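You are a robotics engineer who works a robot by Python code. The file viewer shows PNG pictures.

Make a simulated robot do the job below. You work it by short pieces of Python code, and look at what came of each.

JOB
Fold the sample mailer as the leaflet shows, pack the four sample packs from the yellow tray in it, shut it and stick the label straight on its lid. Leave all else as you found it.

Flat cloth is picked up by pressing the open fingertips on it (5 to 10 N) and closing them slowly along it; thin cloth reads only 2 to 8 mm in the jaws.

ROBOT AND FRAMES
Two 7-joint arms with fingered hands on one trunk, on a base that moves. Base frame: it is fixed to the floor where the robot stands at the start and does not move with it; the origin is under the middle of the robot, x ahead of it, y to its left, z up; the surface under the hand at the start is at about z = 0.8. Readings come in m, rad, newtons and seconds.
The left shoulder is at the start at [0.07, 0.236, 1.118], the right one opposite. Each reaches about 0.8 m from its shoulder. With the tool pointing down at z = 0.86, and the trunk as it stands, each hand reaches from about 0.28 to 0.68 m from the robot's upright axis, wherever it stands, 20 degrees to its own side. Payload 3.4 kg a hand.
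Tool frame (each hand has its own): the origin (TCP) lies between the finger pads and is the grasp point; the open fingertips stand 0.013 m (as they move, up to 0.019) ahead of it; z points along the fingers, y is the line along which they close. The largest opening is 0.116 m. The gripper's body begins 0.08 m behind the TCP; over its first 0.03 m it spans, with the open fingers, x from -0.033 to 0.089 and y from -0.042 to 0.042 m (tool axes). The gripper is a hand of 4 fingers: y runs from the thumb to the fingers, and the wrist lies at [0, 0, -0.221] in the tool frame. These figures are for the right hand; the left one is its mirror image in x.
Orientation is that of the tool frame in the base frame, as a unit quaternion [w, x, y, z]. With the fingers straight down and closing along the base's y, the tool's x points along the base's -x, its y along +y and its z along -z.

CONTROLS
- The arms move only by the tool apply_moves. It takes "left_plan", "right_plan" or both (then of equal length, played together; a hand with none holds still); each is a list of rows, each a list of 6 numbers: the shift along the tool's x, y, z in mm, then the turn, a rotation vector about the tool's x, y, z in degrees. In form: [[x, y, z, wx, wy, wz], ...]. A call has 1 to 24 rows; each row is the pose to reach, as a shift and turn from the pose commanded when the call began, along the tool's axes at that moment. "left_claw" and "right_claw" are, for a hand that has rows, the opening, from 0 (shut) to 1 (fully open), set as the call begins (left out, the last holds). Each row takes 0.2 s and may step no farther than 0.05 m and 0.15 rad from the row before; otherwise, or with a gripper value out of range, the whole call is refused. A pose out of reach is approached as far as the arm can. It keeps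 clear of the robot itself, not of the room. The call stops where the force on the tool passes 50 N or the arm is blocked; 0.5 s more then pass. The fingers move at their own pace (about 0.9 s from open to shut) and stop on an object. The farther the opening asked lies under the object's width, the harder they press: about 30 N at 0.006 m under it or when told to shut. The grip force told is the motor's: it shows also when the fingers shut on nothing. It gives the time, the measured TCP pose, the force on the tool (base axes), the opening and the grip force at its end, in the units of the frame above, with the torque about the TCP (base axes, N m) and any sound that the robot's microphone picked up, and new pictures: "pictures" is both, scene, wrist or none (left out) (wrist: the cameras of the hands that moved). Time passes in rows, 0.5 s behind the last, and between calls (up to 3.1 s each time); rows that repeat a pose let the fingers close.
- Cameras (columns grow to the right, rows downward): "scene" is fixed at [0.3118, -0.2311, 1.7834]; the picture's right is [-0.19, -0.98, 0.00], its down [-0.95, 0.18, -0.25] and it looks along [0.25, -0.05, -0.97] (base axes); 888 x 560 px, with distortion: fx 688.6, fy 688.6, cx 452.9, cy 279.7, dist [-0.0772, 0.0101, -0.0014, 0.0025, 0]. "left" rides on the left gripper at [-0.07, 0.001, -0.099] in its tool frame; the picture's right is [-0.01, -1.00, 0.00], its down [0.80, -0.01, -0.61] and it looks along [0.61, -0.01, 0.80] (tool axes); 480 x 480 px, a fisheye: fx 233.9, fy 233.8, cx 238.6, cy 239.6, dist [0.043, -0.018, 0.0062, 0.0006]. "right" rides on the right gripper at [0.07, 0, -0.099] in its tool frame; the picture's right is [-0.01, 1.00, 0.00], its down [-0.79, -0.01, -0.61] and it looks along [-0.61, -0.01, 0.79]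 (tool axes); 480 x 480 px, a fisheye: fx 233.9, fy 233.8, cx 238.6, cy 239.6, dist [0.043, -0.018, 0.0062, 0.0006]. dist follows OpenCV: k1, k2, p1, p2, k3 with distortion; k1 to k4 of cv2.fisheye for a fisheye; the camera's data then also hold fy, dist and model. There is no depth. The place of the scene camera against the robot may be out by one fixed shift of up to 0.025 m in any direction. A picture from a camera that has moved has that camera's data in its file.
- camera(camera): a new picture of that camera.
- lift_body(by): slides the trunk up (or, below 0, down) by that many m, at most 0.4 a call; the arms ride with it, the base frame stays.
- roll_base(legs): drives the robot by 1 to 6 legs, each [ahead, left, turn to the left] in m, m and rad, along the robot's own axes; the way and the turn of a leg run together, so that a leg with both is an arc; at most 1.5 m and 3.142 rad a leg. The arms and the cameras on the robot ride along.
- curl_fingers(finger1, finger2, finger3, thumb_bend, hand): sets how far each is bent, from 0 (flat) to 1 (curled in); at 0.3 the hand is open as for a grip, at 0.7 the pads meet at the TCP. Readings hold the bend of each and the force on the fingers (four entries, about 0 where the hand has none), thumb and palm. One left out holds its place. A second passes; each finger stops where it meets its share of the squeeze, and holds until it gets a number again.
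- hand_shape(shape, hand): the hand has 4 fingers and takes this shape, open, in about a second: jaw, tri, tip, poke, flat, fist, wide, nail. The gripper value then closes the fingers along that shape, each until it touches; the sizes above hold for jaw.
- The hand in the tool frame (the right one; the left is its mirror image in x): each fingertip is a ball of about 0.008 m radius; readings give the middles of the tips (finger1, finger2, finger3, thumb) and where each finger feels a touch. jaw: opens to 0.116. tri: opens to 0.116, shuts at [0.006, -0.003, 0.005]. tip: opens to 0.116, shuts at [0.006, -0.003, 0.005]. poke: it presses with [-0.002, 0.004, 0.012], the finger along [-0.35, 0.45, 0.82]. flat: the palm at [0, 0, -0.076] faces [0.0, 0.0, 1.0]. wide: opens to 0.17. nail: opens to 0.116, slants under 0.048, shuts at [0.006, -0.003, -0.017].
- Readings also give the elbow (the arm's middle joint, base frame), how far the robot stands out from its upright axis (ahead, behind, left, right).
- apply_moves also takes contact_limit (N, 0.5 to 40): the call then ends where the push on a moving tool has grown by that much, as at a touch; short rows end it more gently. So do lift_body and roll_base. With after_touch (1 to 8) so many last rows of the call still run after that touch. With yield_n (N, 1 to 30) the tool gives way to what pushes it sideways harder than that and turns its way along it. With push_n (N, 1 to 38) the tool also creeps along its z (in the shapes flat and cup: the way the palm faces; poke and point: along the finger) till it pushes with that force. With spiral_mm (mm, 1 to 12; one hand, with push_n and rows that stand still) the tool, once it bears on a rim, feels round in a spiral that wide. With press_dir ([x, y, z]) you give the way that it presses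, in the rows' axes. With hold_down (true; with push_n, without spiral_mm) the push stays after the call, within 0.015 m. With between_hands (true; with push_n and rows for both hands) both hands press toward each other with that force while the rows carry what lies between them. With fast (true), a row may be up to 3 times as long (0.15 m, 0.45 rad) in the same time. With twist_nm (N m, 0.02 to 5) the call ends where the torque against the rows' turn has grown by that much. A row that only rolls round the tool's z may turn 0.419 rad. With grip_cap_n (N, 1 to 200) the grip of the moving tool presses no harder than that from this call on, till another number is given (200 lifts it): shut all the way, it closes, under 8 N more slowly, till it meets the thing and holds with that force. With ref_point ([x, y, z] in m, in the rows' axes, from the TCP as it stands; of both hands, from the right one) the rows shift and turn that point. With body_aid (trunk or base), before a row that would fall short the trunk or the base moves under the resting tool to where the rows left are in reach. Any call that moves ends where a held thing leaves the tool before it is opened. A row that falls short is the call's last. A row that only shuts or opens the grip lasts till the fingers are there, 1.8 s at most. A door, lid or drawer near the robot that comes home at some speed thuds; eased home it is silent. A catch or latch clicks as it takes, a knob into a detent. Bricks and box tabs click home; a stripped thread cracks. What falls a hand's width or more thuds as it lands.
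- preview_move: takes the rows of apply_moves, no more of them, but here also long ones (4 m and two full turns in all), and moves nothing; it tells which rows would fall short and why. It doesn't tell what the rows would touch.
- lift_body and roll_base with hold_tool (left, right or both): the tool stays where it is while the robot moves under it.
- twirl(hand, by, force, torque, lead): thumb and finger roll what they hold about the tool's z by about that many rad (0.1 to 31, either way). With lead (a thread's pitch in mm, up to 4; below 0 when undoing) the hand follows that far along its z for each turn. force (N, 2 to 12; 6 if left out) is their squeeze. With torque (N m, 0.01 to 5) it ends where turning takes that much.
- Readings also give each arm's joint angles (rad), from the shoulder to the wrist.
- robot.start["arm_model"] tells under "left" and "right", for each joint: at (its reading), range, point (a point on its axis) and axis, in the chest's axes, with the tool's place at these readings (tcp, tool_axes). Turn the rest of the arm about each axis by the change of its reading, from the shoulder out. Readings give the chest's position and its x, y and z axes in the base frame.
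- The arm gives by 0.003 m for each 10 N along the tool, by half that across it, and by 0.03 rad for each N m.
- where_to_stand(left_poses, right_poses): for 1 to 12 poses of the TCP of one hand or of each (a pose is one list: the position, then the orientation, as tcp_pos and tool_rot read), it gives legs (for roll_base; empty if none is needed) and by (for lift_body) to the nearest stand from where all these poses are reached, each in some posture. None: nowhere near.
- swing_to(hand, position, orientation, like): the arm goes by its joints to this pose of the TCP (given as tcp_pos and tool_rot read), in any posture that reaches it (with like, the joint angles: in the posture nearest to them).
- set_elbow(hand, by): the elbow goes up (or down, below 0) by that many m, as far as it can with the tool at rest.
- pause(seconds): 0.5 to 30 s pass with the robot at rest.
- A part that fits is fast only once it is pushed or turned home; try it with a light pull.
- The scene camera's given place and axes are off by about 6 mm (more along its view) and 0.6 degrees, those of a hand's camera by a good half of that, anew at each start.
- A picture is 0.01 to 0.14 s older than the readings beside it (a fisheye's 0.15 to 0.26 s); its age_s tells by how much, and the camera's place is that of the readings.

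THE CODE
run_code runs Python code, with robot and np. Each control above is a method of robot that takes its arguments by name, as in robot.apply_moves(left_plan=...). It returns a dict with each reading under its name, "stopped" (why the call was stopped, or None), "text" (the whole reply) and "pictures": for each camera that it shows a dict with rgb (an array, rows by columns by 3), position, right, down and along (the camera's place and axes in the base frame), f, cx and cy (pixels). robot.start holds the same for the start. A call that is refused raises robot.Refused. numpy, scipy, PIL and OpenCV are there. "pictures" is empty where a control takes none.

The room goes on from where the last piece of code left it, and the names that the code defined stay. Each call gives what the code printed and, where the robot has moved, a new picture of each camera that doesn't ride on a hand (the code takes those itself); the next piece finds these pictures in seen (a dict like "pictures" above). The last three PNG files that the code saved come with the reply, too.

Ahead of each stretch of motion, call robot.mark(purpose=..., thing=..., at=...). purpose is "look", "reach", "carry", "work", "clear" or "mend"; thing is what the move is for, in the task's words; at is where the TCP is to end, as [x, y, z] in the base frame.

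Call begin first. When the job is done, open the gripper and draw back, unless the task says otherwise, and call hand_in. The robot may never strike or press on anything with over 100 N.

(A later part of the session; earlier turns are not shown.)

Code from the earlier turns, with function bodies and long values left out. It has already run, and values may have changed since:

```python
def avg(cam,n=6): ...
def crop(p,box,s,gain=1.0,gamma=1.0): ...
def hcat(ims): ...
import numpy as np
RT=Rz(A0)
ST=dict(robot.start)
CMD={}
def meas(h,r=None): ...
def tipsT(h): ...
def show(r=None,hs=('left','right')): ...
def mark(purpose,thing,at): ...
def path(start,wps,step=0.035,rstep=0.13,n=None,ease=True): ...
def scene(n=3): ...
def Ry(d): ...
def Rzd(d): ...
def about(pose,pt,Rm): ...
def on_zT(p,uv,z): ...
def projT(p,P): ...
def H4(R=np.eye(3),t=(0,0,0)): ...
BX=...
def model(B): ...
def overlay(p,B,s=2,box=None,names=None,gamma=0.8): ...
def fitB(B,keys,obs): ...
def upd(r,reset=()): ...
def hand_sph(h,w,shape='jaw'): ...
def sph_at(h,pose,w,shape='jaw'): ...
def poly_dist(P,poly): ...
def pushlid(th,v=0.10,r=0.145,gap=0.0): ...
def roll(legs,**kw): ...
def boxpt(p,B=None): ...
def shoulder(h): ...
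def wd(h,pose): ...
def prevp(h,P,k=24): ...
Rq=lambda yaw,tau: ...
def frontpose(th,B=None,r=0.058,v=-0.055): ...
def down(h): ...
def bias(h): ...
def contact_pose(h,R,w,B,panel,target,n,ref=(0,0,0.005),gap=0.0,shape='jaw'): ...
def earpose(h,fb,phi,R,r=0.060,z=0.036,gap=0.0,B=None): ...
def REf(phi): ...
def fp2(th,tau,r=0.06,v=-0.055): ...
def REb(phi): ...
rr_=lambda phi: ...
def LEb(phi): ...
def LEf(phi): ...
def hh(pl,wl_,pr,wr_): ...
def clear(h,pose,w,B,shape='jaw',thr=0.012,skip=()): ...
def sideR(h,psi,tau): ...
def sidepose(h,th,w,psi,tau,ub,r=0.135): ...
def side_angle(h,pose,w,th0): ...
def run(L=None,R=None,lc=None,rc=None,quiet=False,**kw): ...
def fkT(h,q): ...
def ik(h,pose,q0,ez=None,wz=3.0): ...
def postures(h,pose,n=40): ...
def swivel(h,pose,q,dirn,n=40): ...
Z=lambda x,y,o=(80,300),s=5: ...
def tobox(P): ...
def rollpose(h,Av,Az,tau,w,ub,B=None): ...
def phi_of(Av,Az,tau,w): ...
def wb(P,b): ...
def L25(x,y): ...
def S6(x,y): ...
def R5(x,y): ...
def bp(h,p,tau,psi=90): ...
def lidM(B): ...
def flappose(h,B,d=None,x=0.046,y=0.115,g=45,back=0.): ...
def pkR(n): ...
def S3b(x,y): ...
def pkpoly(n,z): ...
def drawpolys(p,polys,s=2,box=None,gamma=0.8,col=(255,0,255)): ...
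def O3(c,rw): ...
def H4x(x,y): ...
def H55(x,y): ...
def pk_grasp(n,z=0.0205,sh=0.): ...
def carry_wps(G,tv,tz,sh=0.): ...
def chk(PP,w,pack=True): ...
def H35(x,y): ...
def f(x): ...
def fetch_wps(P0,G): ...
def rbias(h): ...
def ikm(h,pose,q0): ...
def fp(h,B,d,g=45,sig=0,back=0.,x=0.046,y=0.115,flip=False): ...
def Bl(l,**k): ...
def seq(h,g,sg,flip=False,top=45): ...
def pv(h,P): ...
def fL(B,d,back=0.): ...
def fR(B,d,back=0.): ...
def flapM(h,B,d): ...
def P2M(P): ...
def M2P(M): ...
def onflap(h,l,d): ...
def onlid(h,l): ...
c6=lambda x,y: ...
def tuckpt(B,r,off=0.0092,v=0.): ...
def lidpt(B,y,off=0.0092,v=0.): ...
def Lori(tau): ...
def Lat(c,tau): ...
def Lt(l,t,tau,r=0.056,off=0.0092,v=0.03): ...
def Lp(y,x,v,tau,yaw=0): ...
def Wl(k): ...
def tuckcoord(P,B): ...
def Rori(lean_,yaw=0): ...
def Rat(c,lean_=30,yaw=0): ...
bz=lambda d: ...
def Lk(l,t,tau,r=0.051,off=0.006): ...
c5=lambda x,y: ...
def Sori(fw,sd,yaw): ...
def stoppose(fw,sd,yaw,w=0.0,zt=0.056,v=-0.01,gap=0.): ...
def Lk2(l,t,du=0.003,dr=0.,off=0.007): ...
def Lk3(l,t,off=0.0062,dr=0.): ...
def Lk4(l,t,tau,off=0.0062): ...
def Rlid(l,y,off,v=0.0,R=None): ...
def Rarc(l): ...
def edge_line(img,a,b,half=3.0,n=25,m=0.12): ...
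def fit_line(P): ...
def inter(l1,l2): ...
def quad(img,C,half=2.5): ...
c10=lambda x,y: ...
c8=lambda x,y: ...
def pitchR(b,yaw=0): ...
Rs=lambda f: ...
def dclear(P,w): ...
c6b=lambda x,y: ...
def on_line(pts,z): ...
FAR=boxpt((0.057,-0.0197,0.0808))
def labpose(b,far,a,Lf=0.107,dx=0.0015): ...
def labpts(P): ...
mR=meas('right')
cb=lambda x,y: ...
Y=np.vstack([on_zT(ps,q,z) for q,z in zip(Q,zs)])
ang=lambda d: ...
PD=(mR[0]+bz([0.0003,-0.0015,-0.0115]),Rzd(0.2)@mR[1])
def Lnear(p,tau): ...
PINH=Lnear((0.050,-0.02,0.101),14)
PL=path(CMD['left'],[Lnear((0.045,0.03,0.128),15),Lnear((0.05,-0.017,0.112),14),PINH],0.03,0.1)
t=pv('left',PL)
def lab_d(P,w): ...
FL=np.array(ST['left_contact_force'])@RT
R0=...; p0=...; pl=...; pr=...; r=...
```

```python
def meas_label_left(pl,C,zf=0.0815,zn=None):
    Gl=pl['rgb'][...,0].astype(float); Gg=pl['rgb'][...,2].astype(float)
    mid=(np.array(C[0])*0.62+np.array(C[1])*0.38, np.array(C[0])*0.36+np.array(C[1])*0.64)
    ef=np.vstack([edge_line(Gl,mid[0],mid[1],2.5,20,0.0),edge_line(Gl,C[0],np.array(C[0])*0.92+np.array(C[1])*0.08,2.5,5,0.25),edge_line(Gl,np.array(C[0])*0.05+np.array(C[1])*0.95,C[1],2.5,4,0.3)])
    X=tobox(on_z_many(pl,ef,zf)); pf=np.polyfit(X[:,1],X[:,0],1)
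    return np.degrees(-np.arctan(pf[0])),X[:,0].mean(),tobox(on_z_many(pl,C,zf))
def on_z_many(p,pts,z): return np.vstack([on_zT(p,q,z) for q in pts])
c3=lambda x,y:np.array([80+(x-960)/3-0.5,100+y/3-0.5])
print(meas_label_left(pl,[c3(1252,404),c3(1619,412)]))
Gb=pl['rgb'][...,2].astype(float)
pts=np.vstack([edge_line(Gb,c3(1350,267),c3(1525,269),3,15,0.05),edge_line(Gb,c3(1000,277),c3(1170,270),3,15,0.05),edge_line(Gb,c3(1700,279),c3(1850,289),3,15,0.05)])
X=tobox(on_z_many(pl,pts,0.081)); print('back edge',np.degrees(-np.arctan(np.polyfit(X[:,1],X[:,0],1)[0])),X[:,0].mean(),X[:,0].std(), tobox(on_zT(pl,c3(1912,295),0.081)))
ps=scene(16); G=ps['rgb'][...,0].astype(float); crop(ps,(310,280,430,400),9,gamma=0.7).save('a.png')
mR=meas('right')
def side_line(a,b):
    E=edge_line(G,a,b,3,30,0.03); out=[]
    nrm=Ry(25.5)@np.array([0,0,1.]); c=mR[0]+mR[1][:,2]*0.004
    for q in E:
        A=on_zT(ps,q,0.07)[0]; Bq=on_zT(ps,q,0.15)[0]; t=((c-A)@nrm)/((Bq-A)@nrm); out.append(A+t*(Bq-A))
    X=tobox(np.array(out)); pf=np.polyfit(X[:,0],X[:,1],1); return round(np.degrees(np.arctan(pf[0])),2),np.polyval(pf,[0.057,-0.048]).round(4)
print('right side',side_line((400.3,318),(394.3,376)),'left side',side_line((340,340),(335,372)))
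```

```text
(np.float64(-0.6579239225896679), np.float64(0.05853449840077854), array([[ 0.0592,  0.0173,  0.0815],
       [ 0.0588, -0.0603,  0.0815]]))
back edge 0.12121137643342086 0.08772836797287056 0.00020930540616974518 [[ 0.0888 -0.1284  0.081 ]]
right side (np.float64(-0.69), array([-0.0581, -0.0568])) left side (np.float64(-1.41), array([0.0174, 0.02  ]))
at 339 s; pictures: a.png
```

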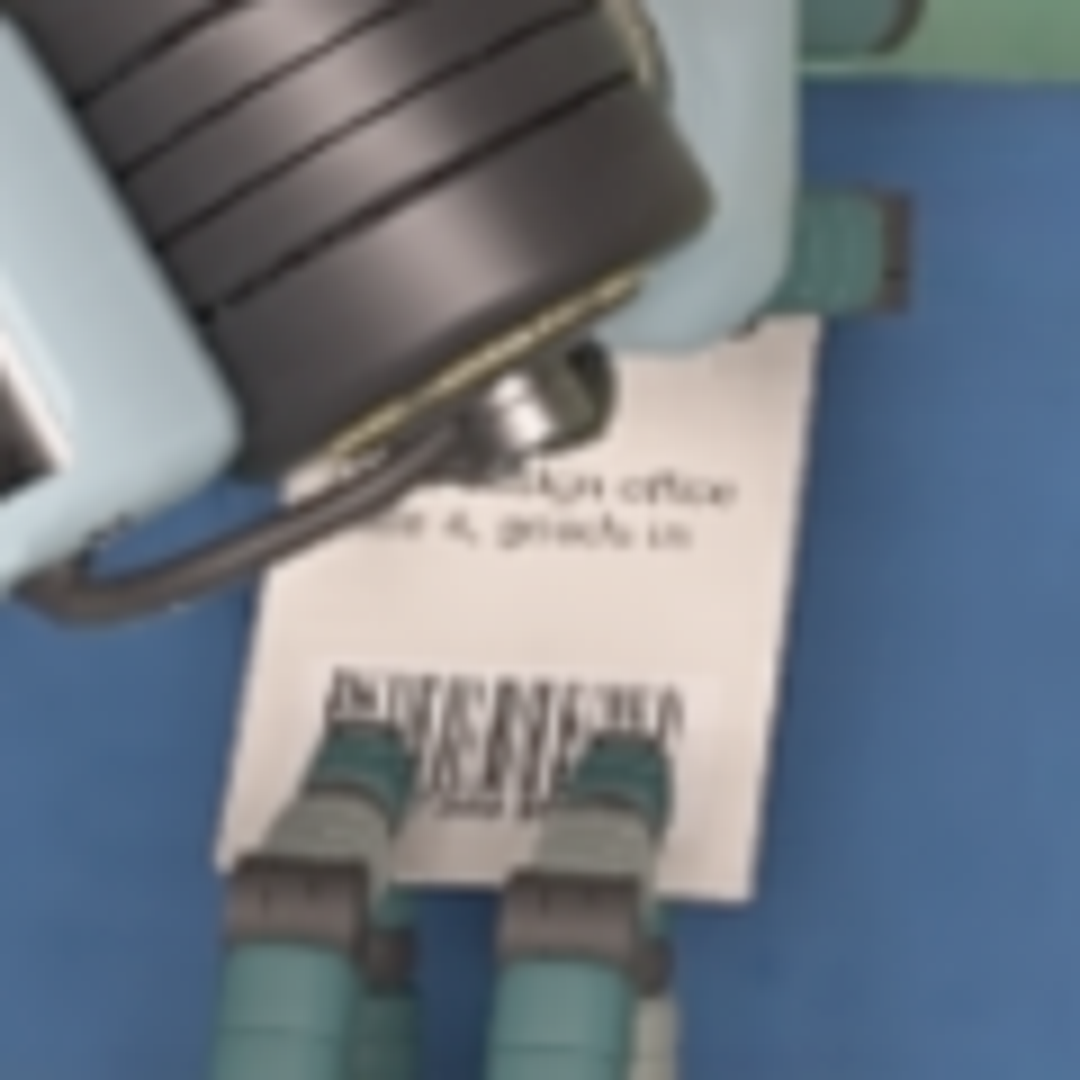

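```python
CMD['right']=meas('right')
P=about(CMD['right'],FAR,Rzd(0.7)); P=(P[0]+bz([0.0007,0,-0.001]),P[1])
mark('carry','label',P[0])
r=run(R=[P]*3); show(None,('left',)); print(r.get('heard'),tobox(tipsT('left')).round(4),ST.get('left_touch'))
pr=avg('right',3); pr=avg('right',8); pl=avg('left',10)
hcat([crop(pr,(160,80,320,240),6,gamma=0.8),crop(pl,(80,100,400,420),3,gamma=0.8)]).save('a.png')
ps=scene(12); G=ps['rgb'][...,0].astype(float); mR=meas('right')
print('right side',side_line((400.5,318),(394.8,376)),'left side',side_line((340.5,340),(335.5,372)))
```

```text
{'stopped': None, 'time': 339.9, "right joints allow a turn about the tool's z of": [0.349, -5.585]}
right p [-0.093  -0.0923  0.1222] z [ 0.93  0.02 -0.37] y [0.37 0.01 0.93] F [-0.3  0.6  0.1] w 0.0 g 12.2 ff [9.4, 10.1, 11.6, 0.0, 8.1, 0.1] err [-0.1 -1.1 -1.2]
   q [0.164, -0.045, -0.916, 2.033, -0.766, -1.333, 0.764] elb [-0.454 -0.316  0.059]
left p [ 0.0172 -0.0887  0.0993] z [ 0.24  0.01 -0.97] y [-0.03  1.    0.01] F [-0.4 -0.2  1.8] w 0.0288 g 0.0 ff [0.1, 1.1, 1.0, 0.1, 0.1, 0.0] err [ 0.7  0.3 -5.5]
   q [1.766, 0.136, -1.927, 1.119, -1.463, 1.234, -0.562] elb [-0.24   0.129  0.37 ]
None [[ 0.0887  0.0023  0.0996]
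 [ 0.0517  0.0021  0.0905]
 [ 0.0529 -0.0436  0.0901]
 [ 0.0883 -0.044   0.0986]] [None, [0.0225, 0.0247, 0.0141], [0.0226, -0.0249, 0.014], None]
right side (np.float64(0.35), array([-0.0583, -0.059 ])) left side (np.float64(-0.39), array([0.0174, 0.0181]))
at 340 s; pictures: scene, a.png
```

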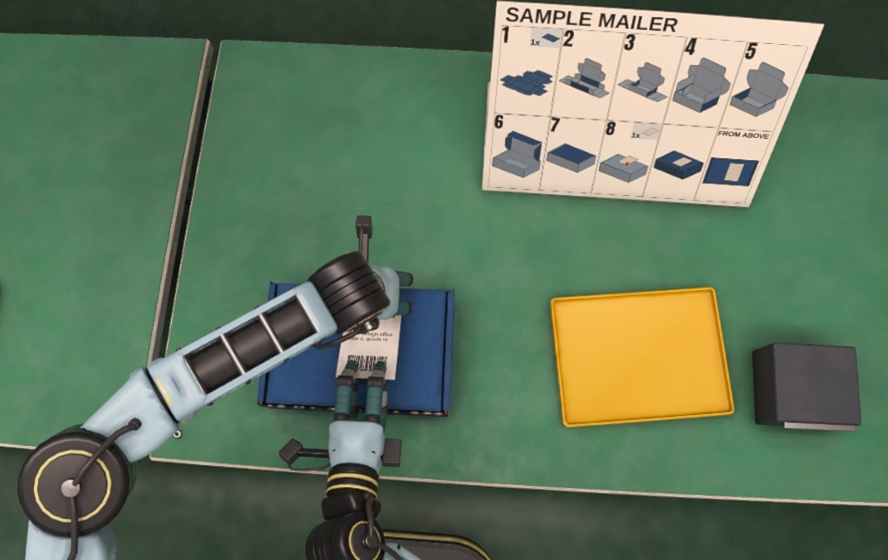

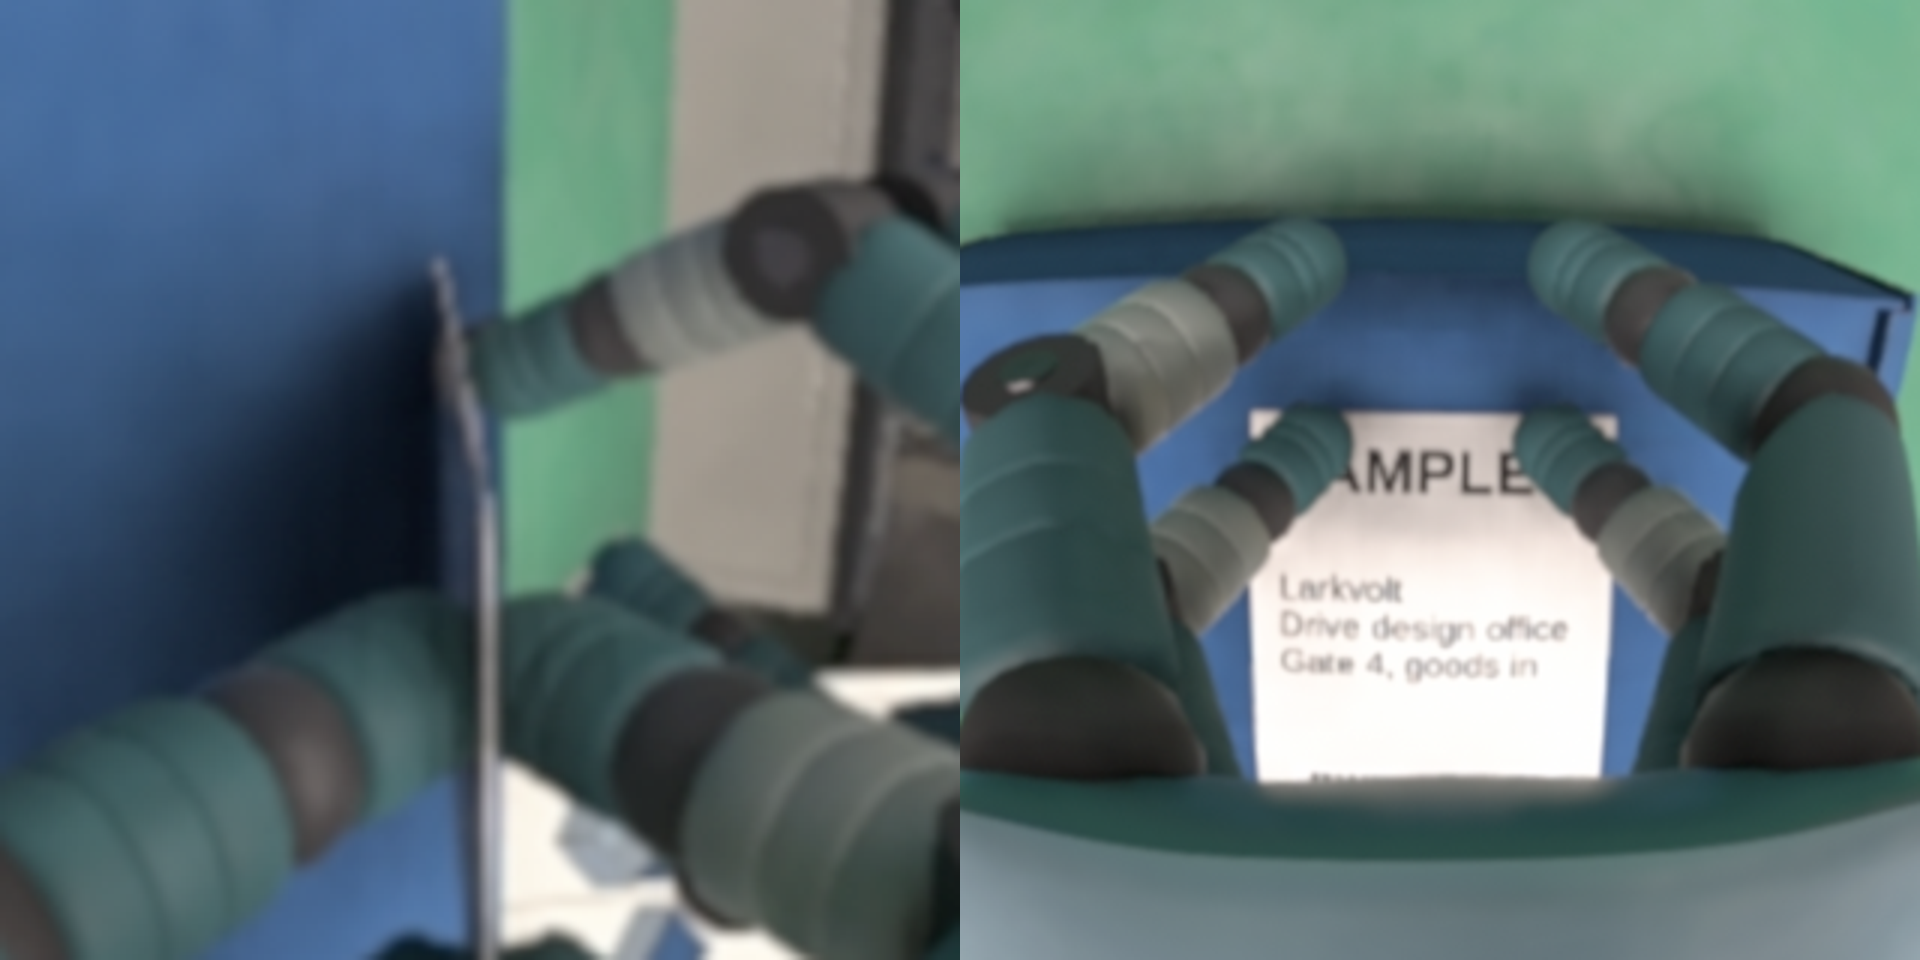

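```python
CMD['right']=meas('right'); p0,R0=CMD['right']; zz=R0[:,2]
PR=[(p0,R0)]*2+[(p0-zz*0.012+[0,0,-0.001],R0),(p0-zz*0.028+[0,0,-0.003],R0),(p0+bz([-0.05,0,0.008]),R0)]
print([clear('right',P,0.012,BX) for P in PR],[wd('right',P) for P in PR])
mark('clear','label',PR[-1][0])
r=run(R=PR,rc=0.1); print(r.get('heard')); show(None,('left',)); print(tobox(tipsT('left')).round(4),ST.get('left_touch'))
pr=avg('right',3); pr=avg('right',8); pl=avg('left',8); ps=scene(8)
hcat([crop(pr,(60,40,420,400),2.66,gamma=0.8),crop(pl,(80,100,400,420),3,gamma=0.8)]).save('b.png'); crop(ps,(240,265,480,450),6,gamma=0.7).save('c.png')
```

```text
[{'front': (6, 14), 'lid': (11, 14), 'tuck': (11, 14)}, {'front': (6, 14), 'lid': (11, 14), 'tuck': (11, 14)}, {}, {}, {}] [0.356, 0.356, 0.347, 0.337, 0.324]
{'stopped': None, 'time': 342.1, "right joints allow a turn about the tool's z of": [0.698, -5.585]}
right p [-0.1432 -0.0928  0.1291] z [ 0.93  0.02 -0.37] y [0.37 0.01 0.93] F [-0.4 -0.5 -0.4] w 0.012 g 0.1 ff [0.0, 0.1, 0.1, 0.0, 0.0, 0.0] err [-0.2  0.7 -1.1]
   q [0.07, -0.016, -1.019, 2.166, -0.869, -1.408, 0.763] elb [-0.482 -0.325  0.054]
None
left p [ 0.0189 -0.0887  0.0982] z [ 0.24  0.01 -0.97] y [-0.03  1.    0.  ] F [0.3 0.2 1.1] w 0.0296 g 0.0 ff [0.1, 0.1, 1.5, 0.0, 0.0, 0.1] err [ 2.4  0.3 -6.6]
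   q [1.763, 0.134, -1.929, 1.112, -1.463, 1.232, -0.565] elb [-0.241  0.132  0.371]
[[ 0.0903  0.0023  0.0984]
 [ 0.0537  0.0026  0.0903]
 [ 0.0546 -0.0436  0.0891]
 [ 0.0899 -0.044   0.0975]] [None, None, [0.0224, -0.0248, 0.0138], None]
at 342 s; pictures: scene, b.png, c.png
```

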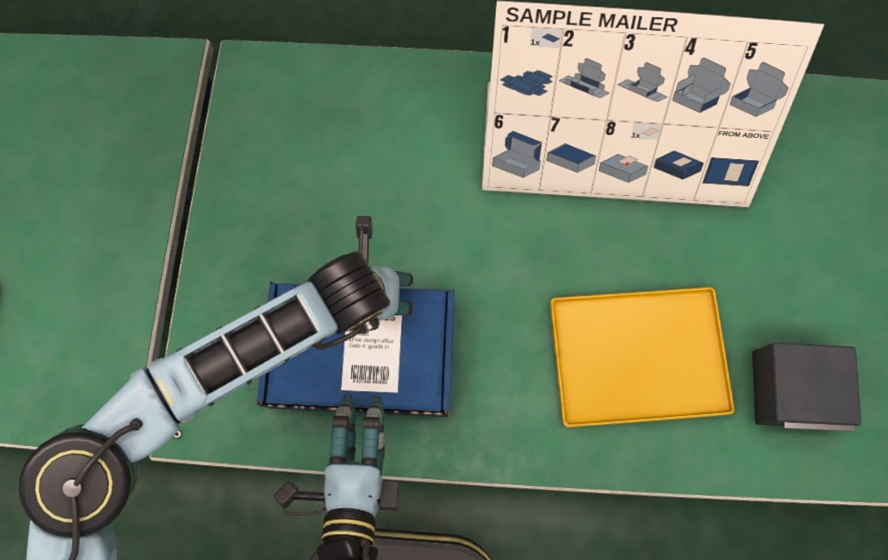

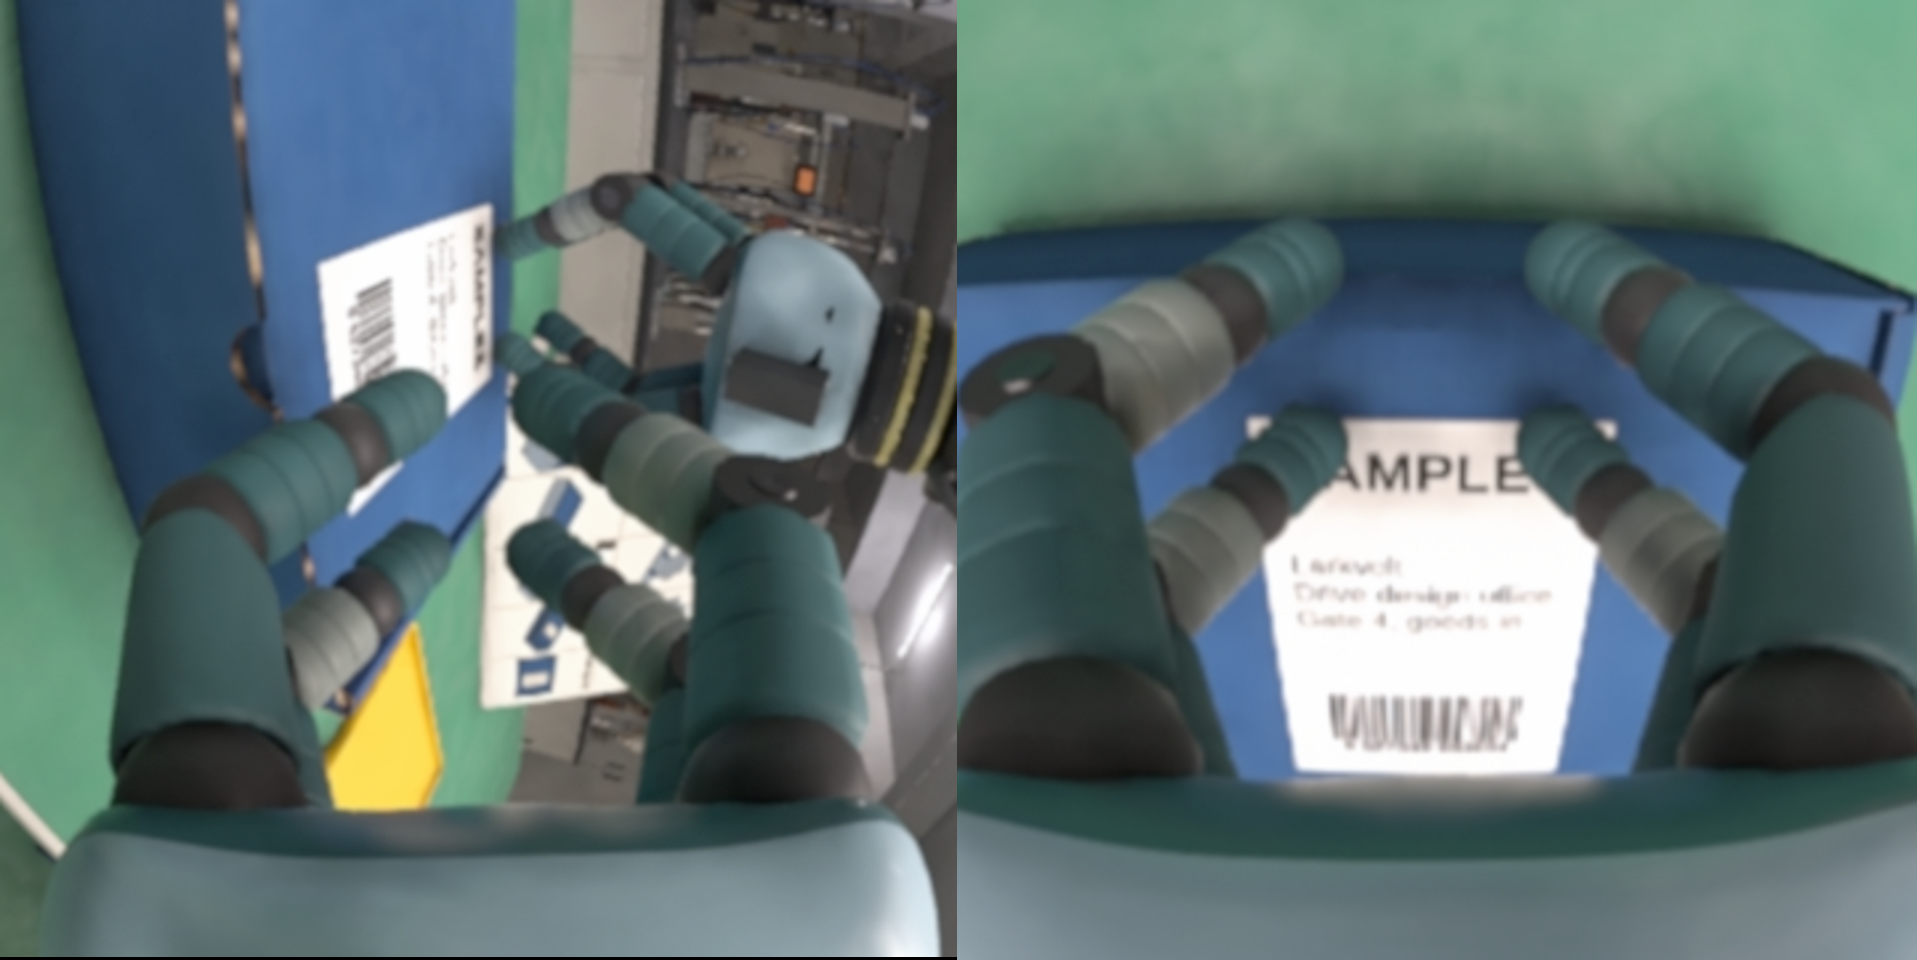

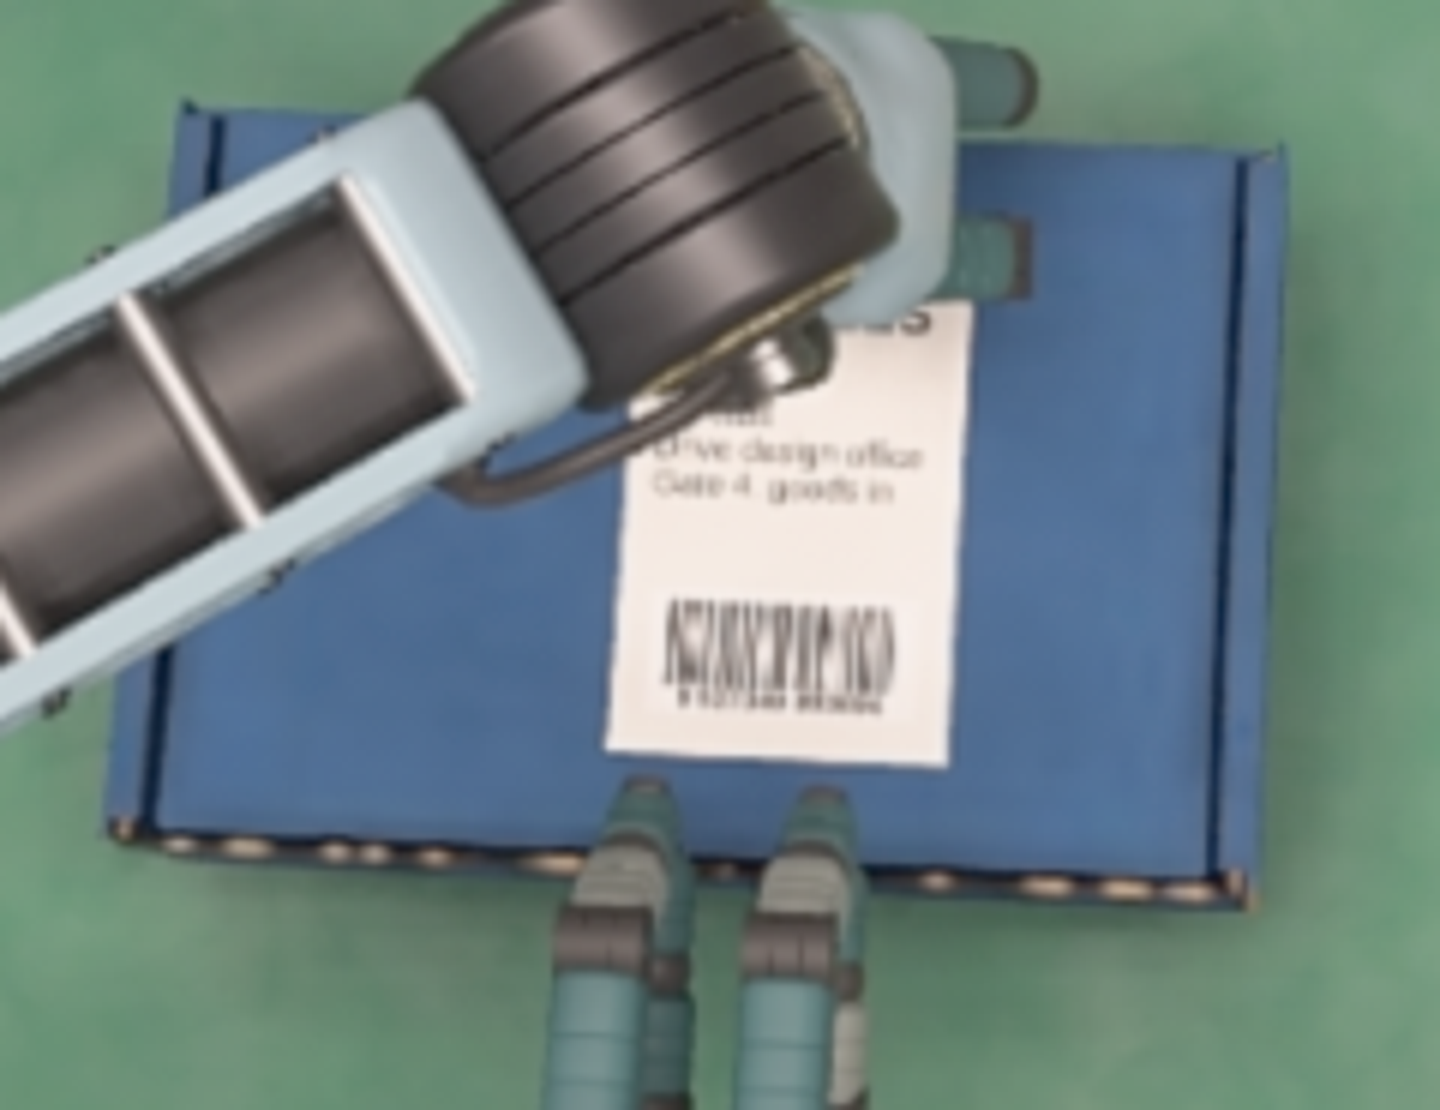

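```python
G=ps['rgb'][...,0].astype(float)
def lidz(u): return 0.081-(0.0835-u)*0.03
def lab_edge(a,b,G_=None,p=None):
    p=p or ps; E=edge_line(p['rgb'][...,0].astype(float),a,b,2.5,40,0.04)
    X=tobox(on_z_many(p,E,0.078)); X=np.vstack([tobox(on_zT(p,q,lidz(x[0]))) for q,x in zip(E,X)]); return X
Xn=lab_edge(cb(606,749),cb(948,766)); Xr=lab_edge(cb(973,305),cb(948,766)); Xl=lab_edge(cb(627,450),cb(606,749))
print('near',np.degrees(-np.arctan(np.polyfit(Xn[:,1],Xn[:,0],1)[0])).round(2),Xn[:,0].mean().round(4),'right',np.degrees(np.arctan(np.polyfit(Xr[:,0],Xr[:,1],1)[0])).round(2),Xr[:,1].mean().round(4),'left',np.degrees(np.arctan(np.polyfit(Xl[:,0],Xl[:,1],1)[0])).round(2),Xl[:,1].mean().round(4))
for h in CMD: CMD[h]=meas(h)
def Lmid(u,z,tau=-1.7): R=Lori(tau); return (boxpt((u,-0.0205,z))-R@np.array([0,0,0.005]),R)
mL=CMD['left']
PL=path(mL,[(mL[0]+bz([-0.006,0,0.01]),Lori(12)),Lmid(0.02,0.101,3),Lmid(0.0,0.092)],0.02,0.08)
AWAY=(np.array([-0.19,-0.19,0.155]),pitchR(24,-24))
PR=path(CMD['right'],[(np.array([-0.17,-0.12,0.145]),pitchR(23,-6)),AWAY],0.03,0.1)
n=max(len(PL),len(PR)); print(len(PL),len(PR),[hh(PL[min(i,len(PL)-1)],0.03,PR[min(i,len(PR)-1)],0.116) for i in range(n)],[clear('right',P,0.116,BX) for P in PR],hh(Lmid(-0.037,0.088),0.03,AWAY,0.116))
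tl=pv('left',PL+[Lmid(0.036,0.089),Lmid(-0.037,0.087)]); tr=pv('right',PR); print(tl[:200],tr[:200])
```

```text
near 0.12 -0.0597 right 0.23 -0.0591 left 0.36 0.0176
5 6 [0.054, 0.056, 0.057, 0.066, 0.078, 0.085] [{}, {}, {}, {}, {}, {}] 0.058
every row is in reach
left fingertips at the last pose, as now bent (base frame): [[0.471, -0.127, 0.887], [0.434, -0.118, 0.889], [0.423, -0.163, 0.888], [0.459, -0.172, 0.887]] every row is in reach
right fingertips at the last pose, as now bent (base frame): [[0.343, -0.206, 0.968], [0.318, -0.235, 0.967], [0.31, -0.228, 0.942], [0.334, -0.199, 0.942]]
at 342 s; pictures: scene
```

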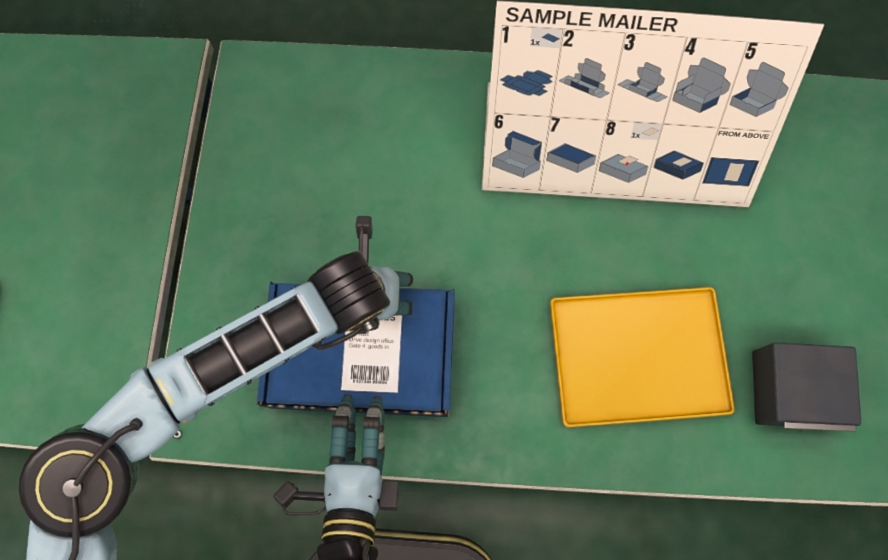

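```python
PL=path(mL,[(mL[0]+bz([-0.004,0,0.007]),Lori(12)),Lmid(0.04,0.099,5),Lmid(0.03,0.0925,1.7)],0.015,0.07)
mark('clear','label',AWAY[0]); 
mark('reach','label',PL[-1][0])
r=run(L=PL,R=PR,rc=1.0); print(tobox(tipsT('left')).round(4))
CMD['left']=meas('left'); p0,R0=CMD['left']
mark('work','label',p0+bz([-0.066,0,-0.005]))
r=run(L=[(p0,R0)]*6,push_n=12); print(r.get('heard'),ST.get('left_touch'),tobox(tipsT('left')).round(4))
FL=np.array(ST['left_contact_force'])@RT
if FL[2]>6 and not r['stopped']:
    p0,R0=CMD['left']
    r=run(L=[(p0+bz([-d,0,-d*0.03]),R0) for d in (0.005,0.013,0.022,0.031,0.04,0.049,0.057,0.064,0.068,0.068)],push_n=12); print(r.get('heard'),ST.get('left_touch'),tobox(tipsT('left')).round(4))
pr=avg('right',3); pr=avg('right',8); pl=avg('left',8); ps=scene(8)
hcat([crop(pr,(0,0,480,480),2,gamma=0.8),crop(pl,(0,0,480,480),2,gamma=0.8)]).save('b.png'); crop(ps,(240,265,480,450),6,gamma=0.7).save('c.png')
```

```text
{'stopped': None, 'time': 343.8, "left joints allow a turn about the tool's z of": [2.269, -3.665], "right joints allow a turn about the tool's z of": [0.0, -3.84]}
left p [-0.0223 -0.0904  0.0961] z [ 0.03  0.   -1.  ] y [-0.02  1.    0.  ] F [ 0.5  0.  -0.5] w 0.0294 g 0.0 ff [0.0, 0.0, 0.1, 0.1, 0.0, 0.1] err [ 0.1 -1.1 -1.4]
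   q [1.731, 0.129, -1.873, 1.07, -1.318, 1.391, -0.649] elb [-0.239  0.126  0.36 ]
right p [-0.1912 -0.1895  0.1544] z [ 0.84 -0.37 -0.41] y [ 0.37 -0.17  0.91] F [1.2 0.3 0.6] w 0.1155 g 0.0 ff [0.1, 0.0, 0.1, 0.0, 0.0, 0.1] err [-1.2  0.5 -0.6]
   q [0.023, -0.049, -1.061, 2.292, -1.203, -1.789, 0.819] elb [-0.495 -0.314  0.055]
[[ 0.049   0.0014  0.0921]
 [ 0.0115  0.0021  0.0921]
 [ 0.0115 -0.0442  0.0909]
 [ 0.0478 -0.0449  0.0914]]
{'stopped': None, 'time': 345.1, "left joints allow a turn about the tool's z of": [2.269, -3.665]}
left p [-0.0225 -0.0906  0.0923] z [ 0.03  0.   -1.  ] y [-0.02  1.    0.  ] F [ 0.7  2.  13.1] w 0.0308 g 0.0 ff [0.1, 6.7, 4.2, 0.1, 1.6, 0.0] err [0. 0. 0.]
   q [1.721, 0.124, -1.874, 1.058, -1.323, 1.384, -0.654] elb [-0.241  0.125  0.355]
None [None, [0.0197, 0.0255, 0.014], [0.0192, -0.0254, 0.0125], [-0.0195, -0.0248, 0.0143]] [[ 0.0494  0.0012  0.0888]
 [ 0.0113  0.0019  0.0883]
 [ 0.0108 -0.0453  0.0874]
 [ 0.0481 -0.0449  0.0887]]
{'stopped': None, 'time': 347.8, "left joints allow a turn about the tool's z of": [2.618, -3.491]}
left p [-0.0894 -0.0918  0.0915] z [ 0.03 -0.   -1.  ] y [-0.02  1.   -0.  ] F [ 3.7 -0.4 13.7] w 0.0307 g 0.0 ff [5.5, 4.7, 2.5, 0.0, 0.7, 0.1] err [0. 0. 0.]
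   q [1.784, 0.274, -1.883, 1.468, -1.361, 1.332, -0.403] elb [-0.246  0.166  0.374]
None [[-0.0203, 0.0247, 0.0144], [0.0174, 0.0257, 0.0141], [0.0171, -0.0258, 0.0145], [-0.0232, -0.0249, 0.0135]] [[-0.0178  0.0016  0.0869]
 [-0.0556  0.0027  0.0855]
 [-0.0566 -0.046   0.0859]
 [-0.0194 -0.0447  0.0874]]
at 348 s; pictures: scene, b.png, c.png
```

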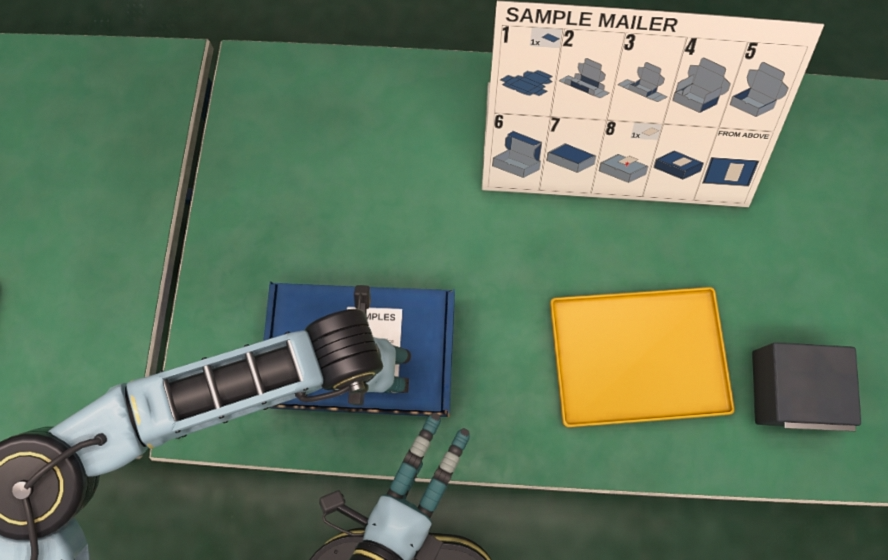

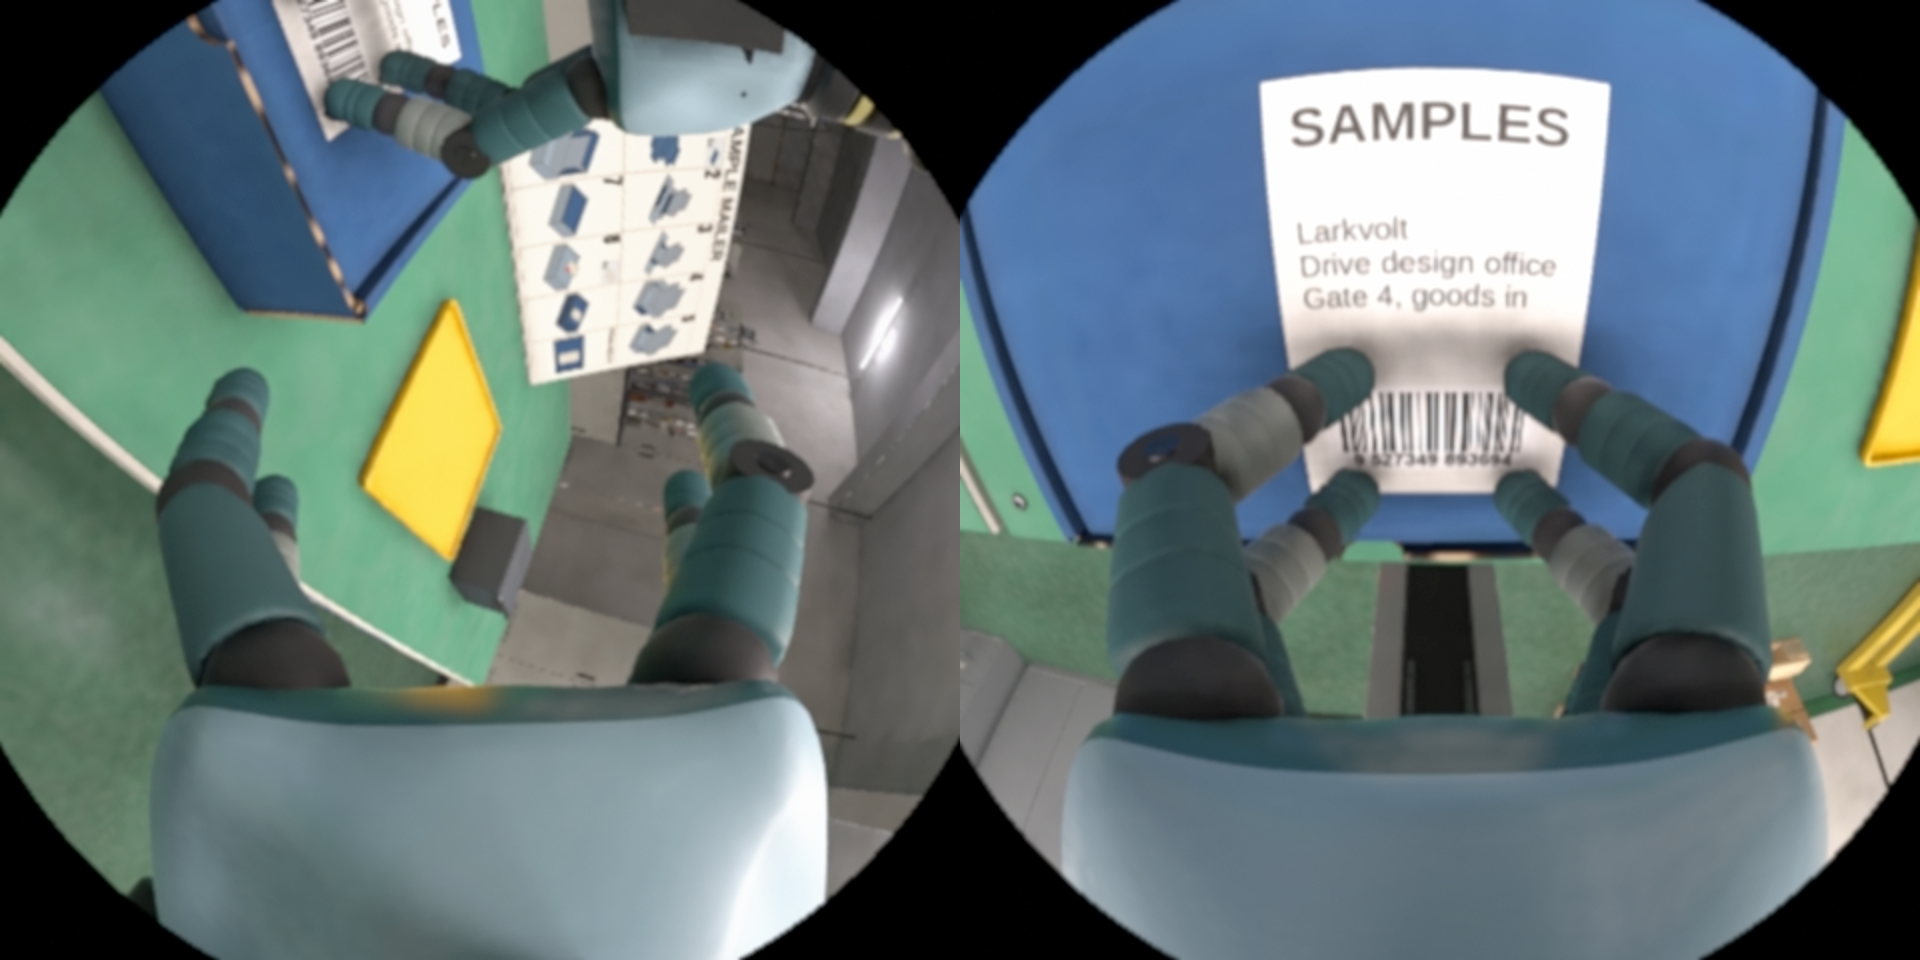

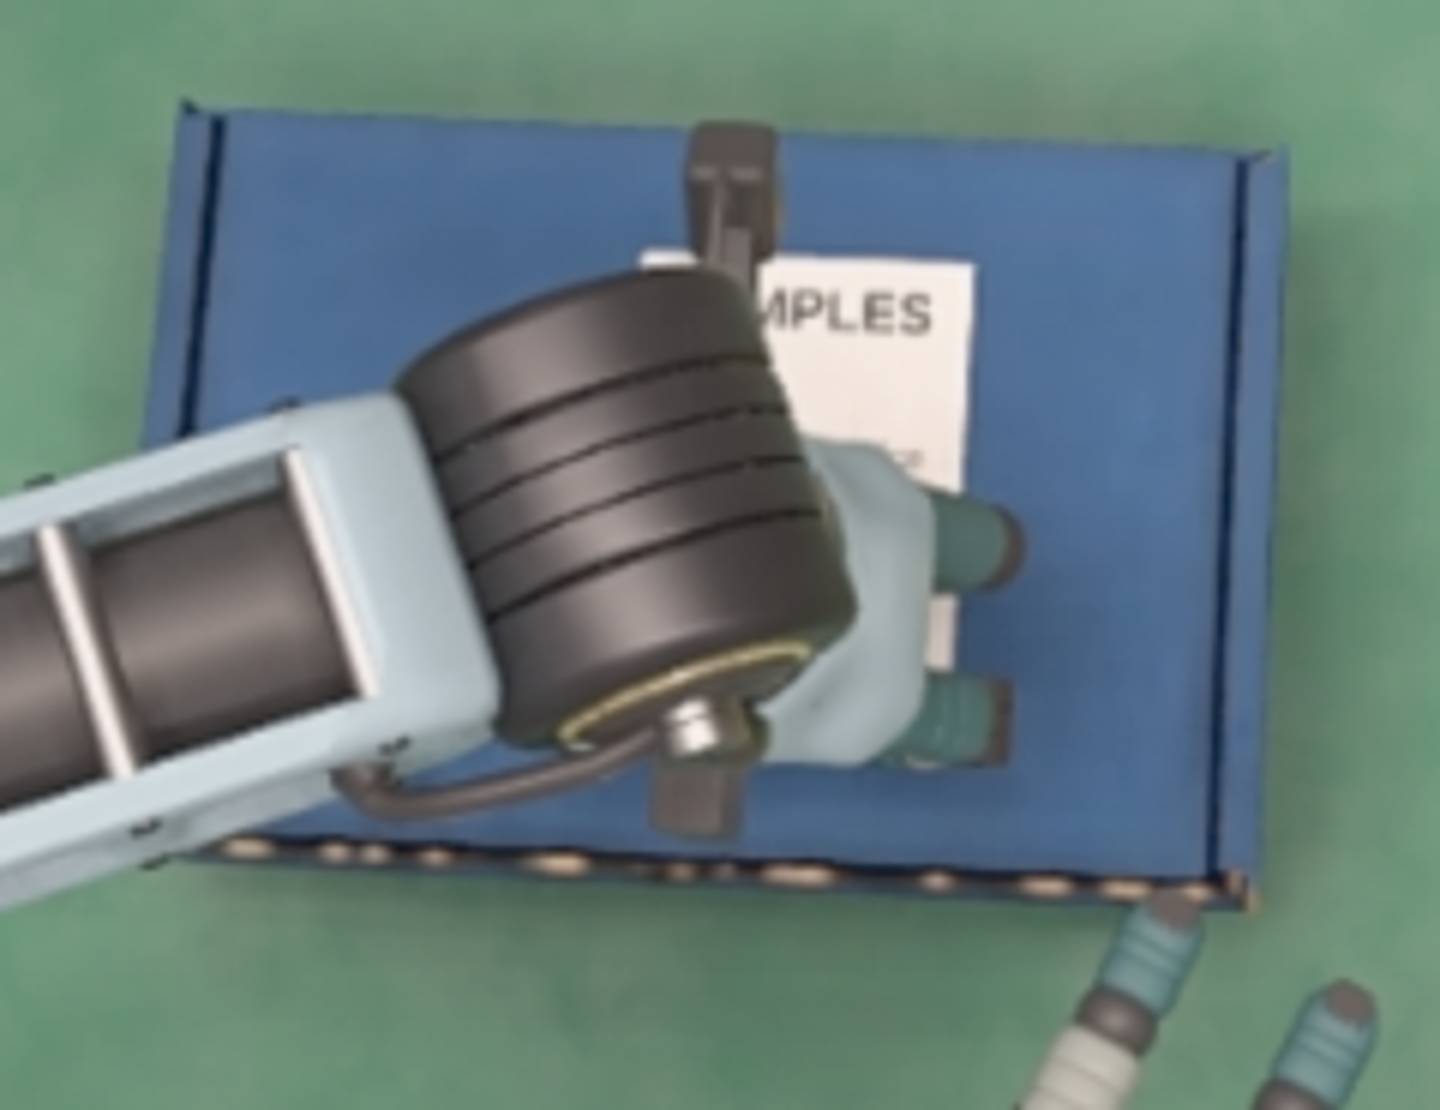

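```python
p0,R0=CMD['left']
mark('work','label',p0+bz([0.068,0,0.002]))
r=run(L=[(p0+bz([d,0,d*0.03]),R0) for d in (0.001,0.003,0.007,0.014,0.023,0.032,0.041,0.05,0.058,0.065,0.069,0.069)],lc=0.03,push_n=12); print(r.get('heard'),ST.get('left_touch'),tobox(tipsT('left')).round(4))
CMD['left']=meas('left'); p0,R0=CMD['left']
AL=(np.array([-0.10,0.17,0.21]),Lori(20))
PL=path(CMD['left'],[(p0+[0,0.002,0.03],R0),(p0+[-0.02,0.08,0.085],Lori(8)),AL],0.04,0.1)
t=pv('left',PL); print(t[:100])
if t.startswith('every row'):
    mark('clear','label',AL[0])
    r=run(L=PL[:2],quiet=True); r=run(L=PL[2:],lc=1.0)
    ps=scene(16); pr=avg('right',6); pl=avg('left',6)
    hcat([crop(pr,(0,0,480,480),2,gamma=0.8),crop(pl,(0,0,480,480),2,gamma=0.8)]).save('b.png'); crop(ps,(240,265,480,450),6,gamma=0.7).save('c.png')
```

```text
{'stopped': None, 'time': 350.8, "left joints allow a turn about the tool's z of": [2.269, -3.665]}
left p [-0.023  -0.0896  0.0916] z [ 0.02 -0.   -1.  ] y [-0.02  1.   -0.01] F [-3.8 -1.1 10.6] w 0.0044 g 2.8 ff [0.0, 0.0, 0.0, 0.1, 0.0, 0.1] err [0. 0. 0.]
   q [1.707, 0.127, -1.859, 1.052, -1.332, 1.388, -0.658] elb [-0.239  0.127  0.356]
None None [[ 0.0488 -0.0129  0.0889]
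 [ 0.0103 -0.0145  0.0886]
 [ 0.01   -0.0271  0.0882]
 [ 0.0474 -0.0268  0.0893]]
every row is in reach
left fingertips at the last pose, as now bent (base frame): [[0.526, 0.111, 1.
{'stopped': 'stopped in row 2 (left hand): the held thing left the tool; the commanded pose is now the measured one', 'time': 351.8, "left joints allow a turn about the tool's z of": [2.269, -3.665], 'stopped in row 2 (left hand)': 'the held thing left the tool; the commanded pose is now the measured one'}
left p [-0.0208 -0.0847  0.1076] z [ 0.03 -0.01 -1.  ] y [-0.02  1.   -0.01] F [ 0.5 -0.6 -0.6] w 0.0039 g 0.0 ff [0.0, 0.0, 0.1, 0.1, 0.0, 0.0] err [0. 0. 0.]
   q [1.745, 0.162, -1.84, 1.098, -1.33, 1.415, -0.646] elb [-0.24   0.134  0.366]
Traceback (most recent call last):
  File "code182", line 10, in <module>
    r=run(L=PL[:2],quiet=True); r=run(L=PL[2:],lc=1.0)
                                  ~~~^^^^^^^^^^^^^^^^^
  File "code54", line 11, in run
    r=robot.apply_moves(**a,**kw); upd(r)
Refused: row 1 steps farther than a row can; nothing moved
at 352 s; pictures: scene
```

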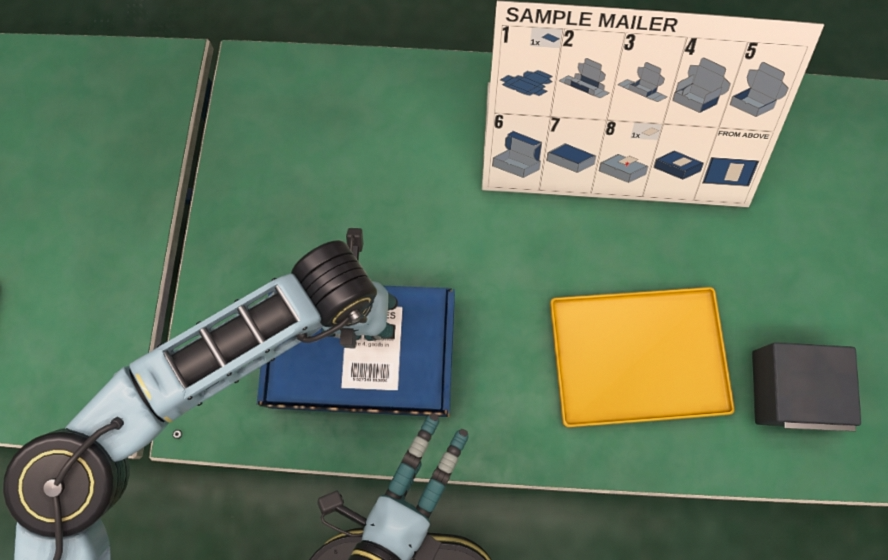

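```python
p0,R0=CMD['left']
PL=path(CMD['left'],[(p0+[-0.01,0.04,0.05],Lori(6)),AL],0.04,0.1)
mark('clear','label',AL[0])
r=run(L=PL,lc=1.0)
ps=scene(16); pr=avg('right',6); pl=avg('left',6); pl=avg('left',6)
hcat([crop(pr,(0,0,480,480),2,gamma=0.8),crop(pl,(0,0,480,480),2,gamma=0.8)]).save('b.png'); crop(ps,(240,265,480,450),6,gamma=0.7).save('c.png')
```

```text
{'stopped': None, 'time': 354.1, "left joints allow a turn about the tool's z of": [2.269, -3.665]}
left p [-0.1035  0.1682  0.2126] z [ 0.35  0.   -0.94] y [-0.02  1.   -0.01] F [ 0.9 -0.1 -0.3] w 0.1161 g 0.1 ff [0.1, 0.0, 0.0, 0.0, 0.0, 0.1] err [-3.5 -1.8  2.6]
   q [2.119, 1.225, -1.859, 2.059, -1.567, 1.452, -0.719] elb [-0.408  0.371  0.378]
at 354 s; pictures: scene, b.png, c.png
```

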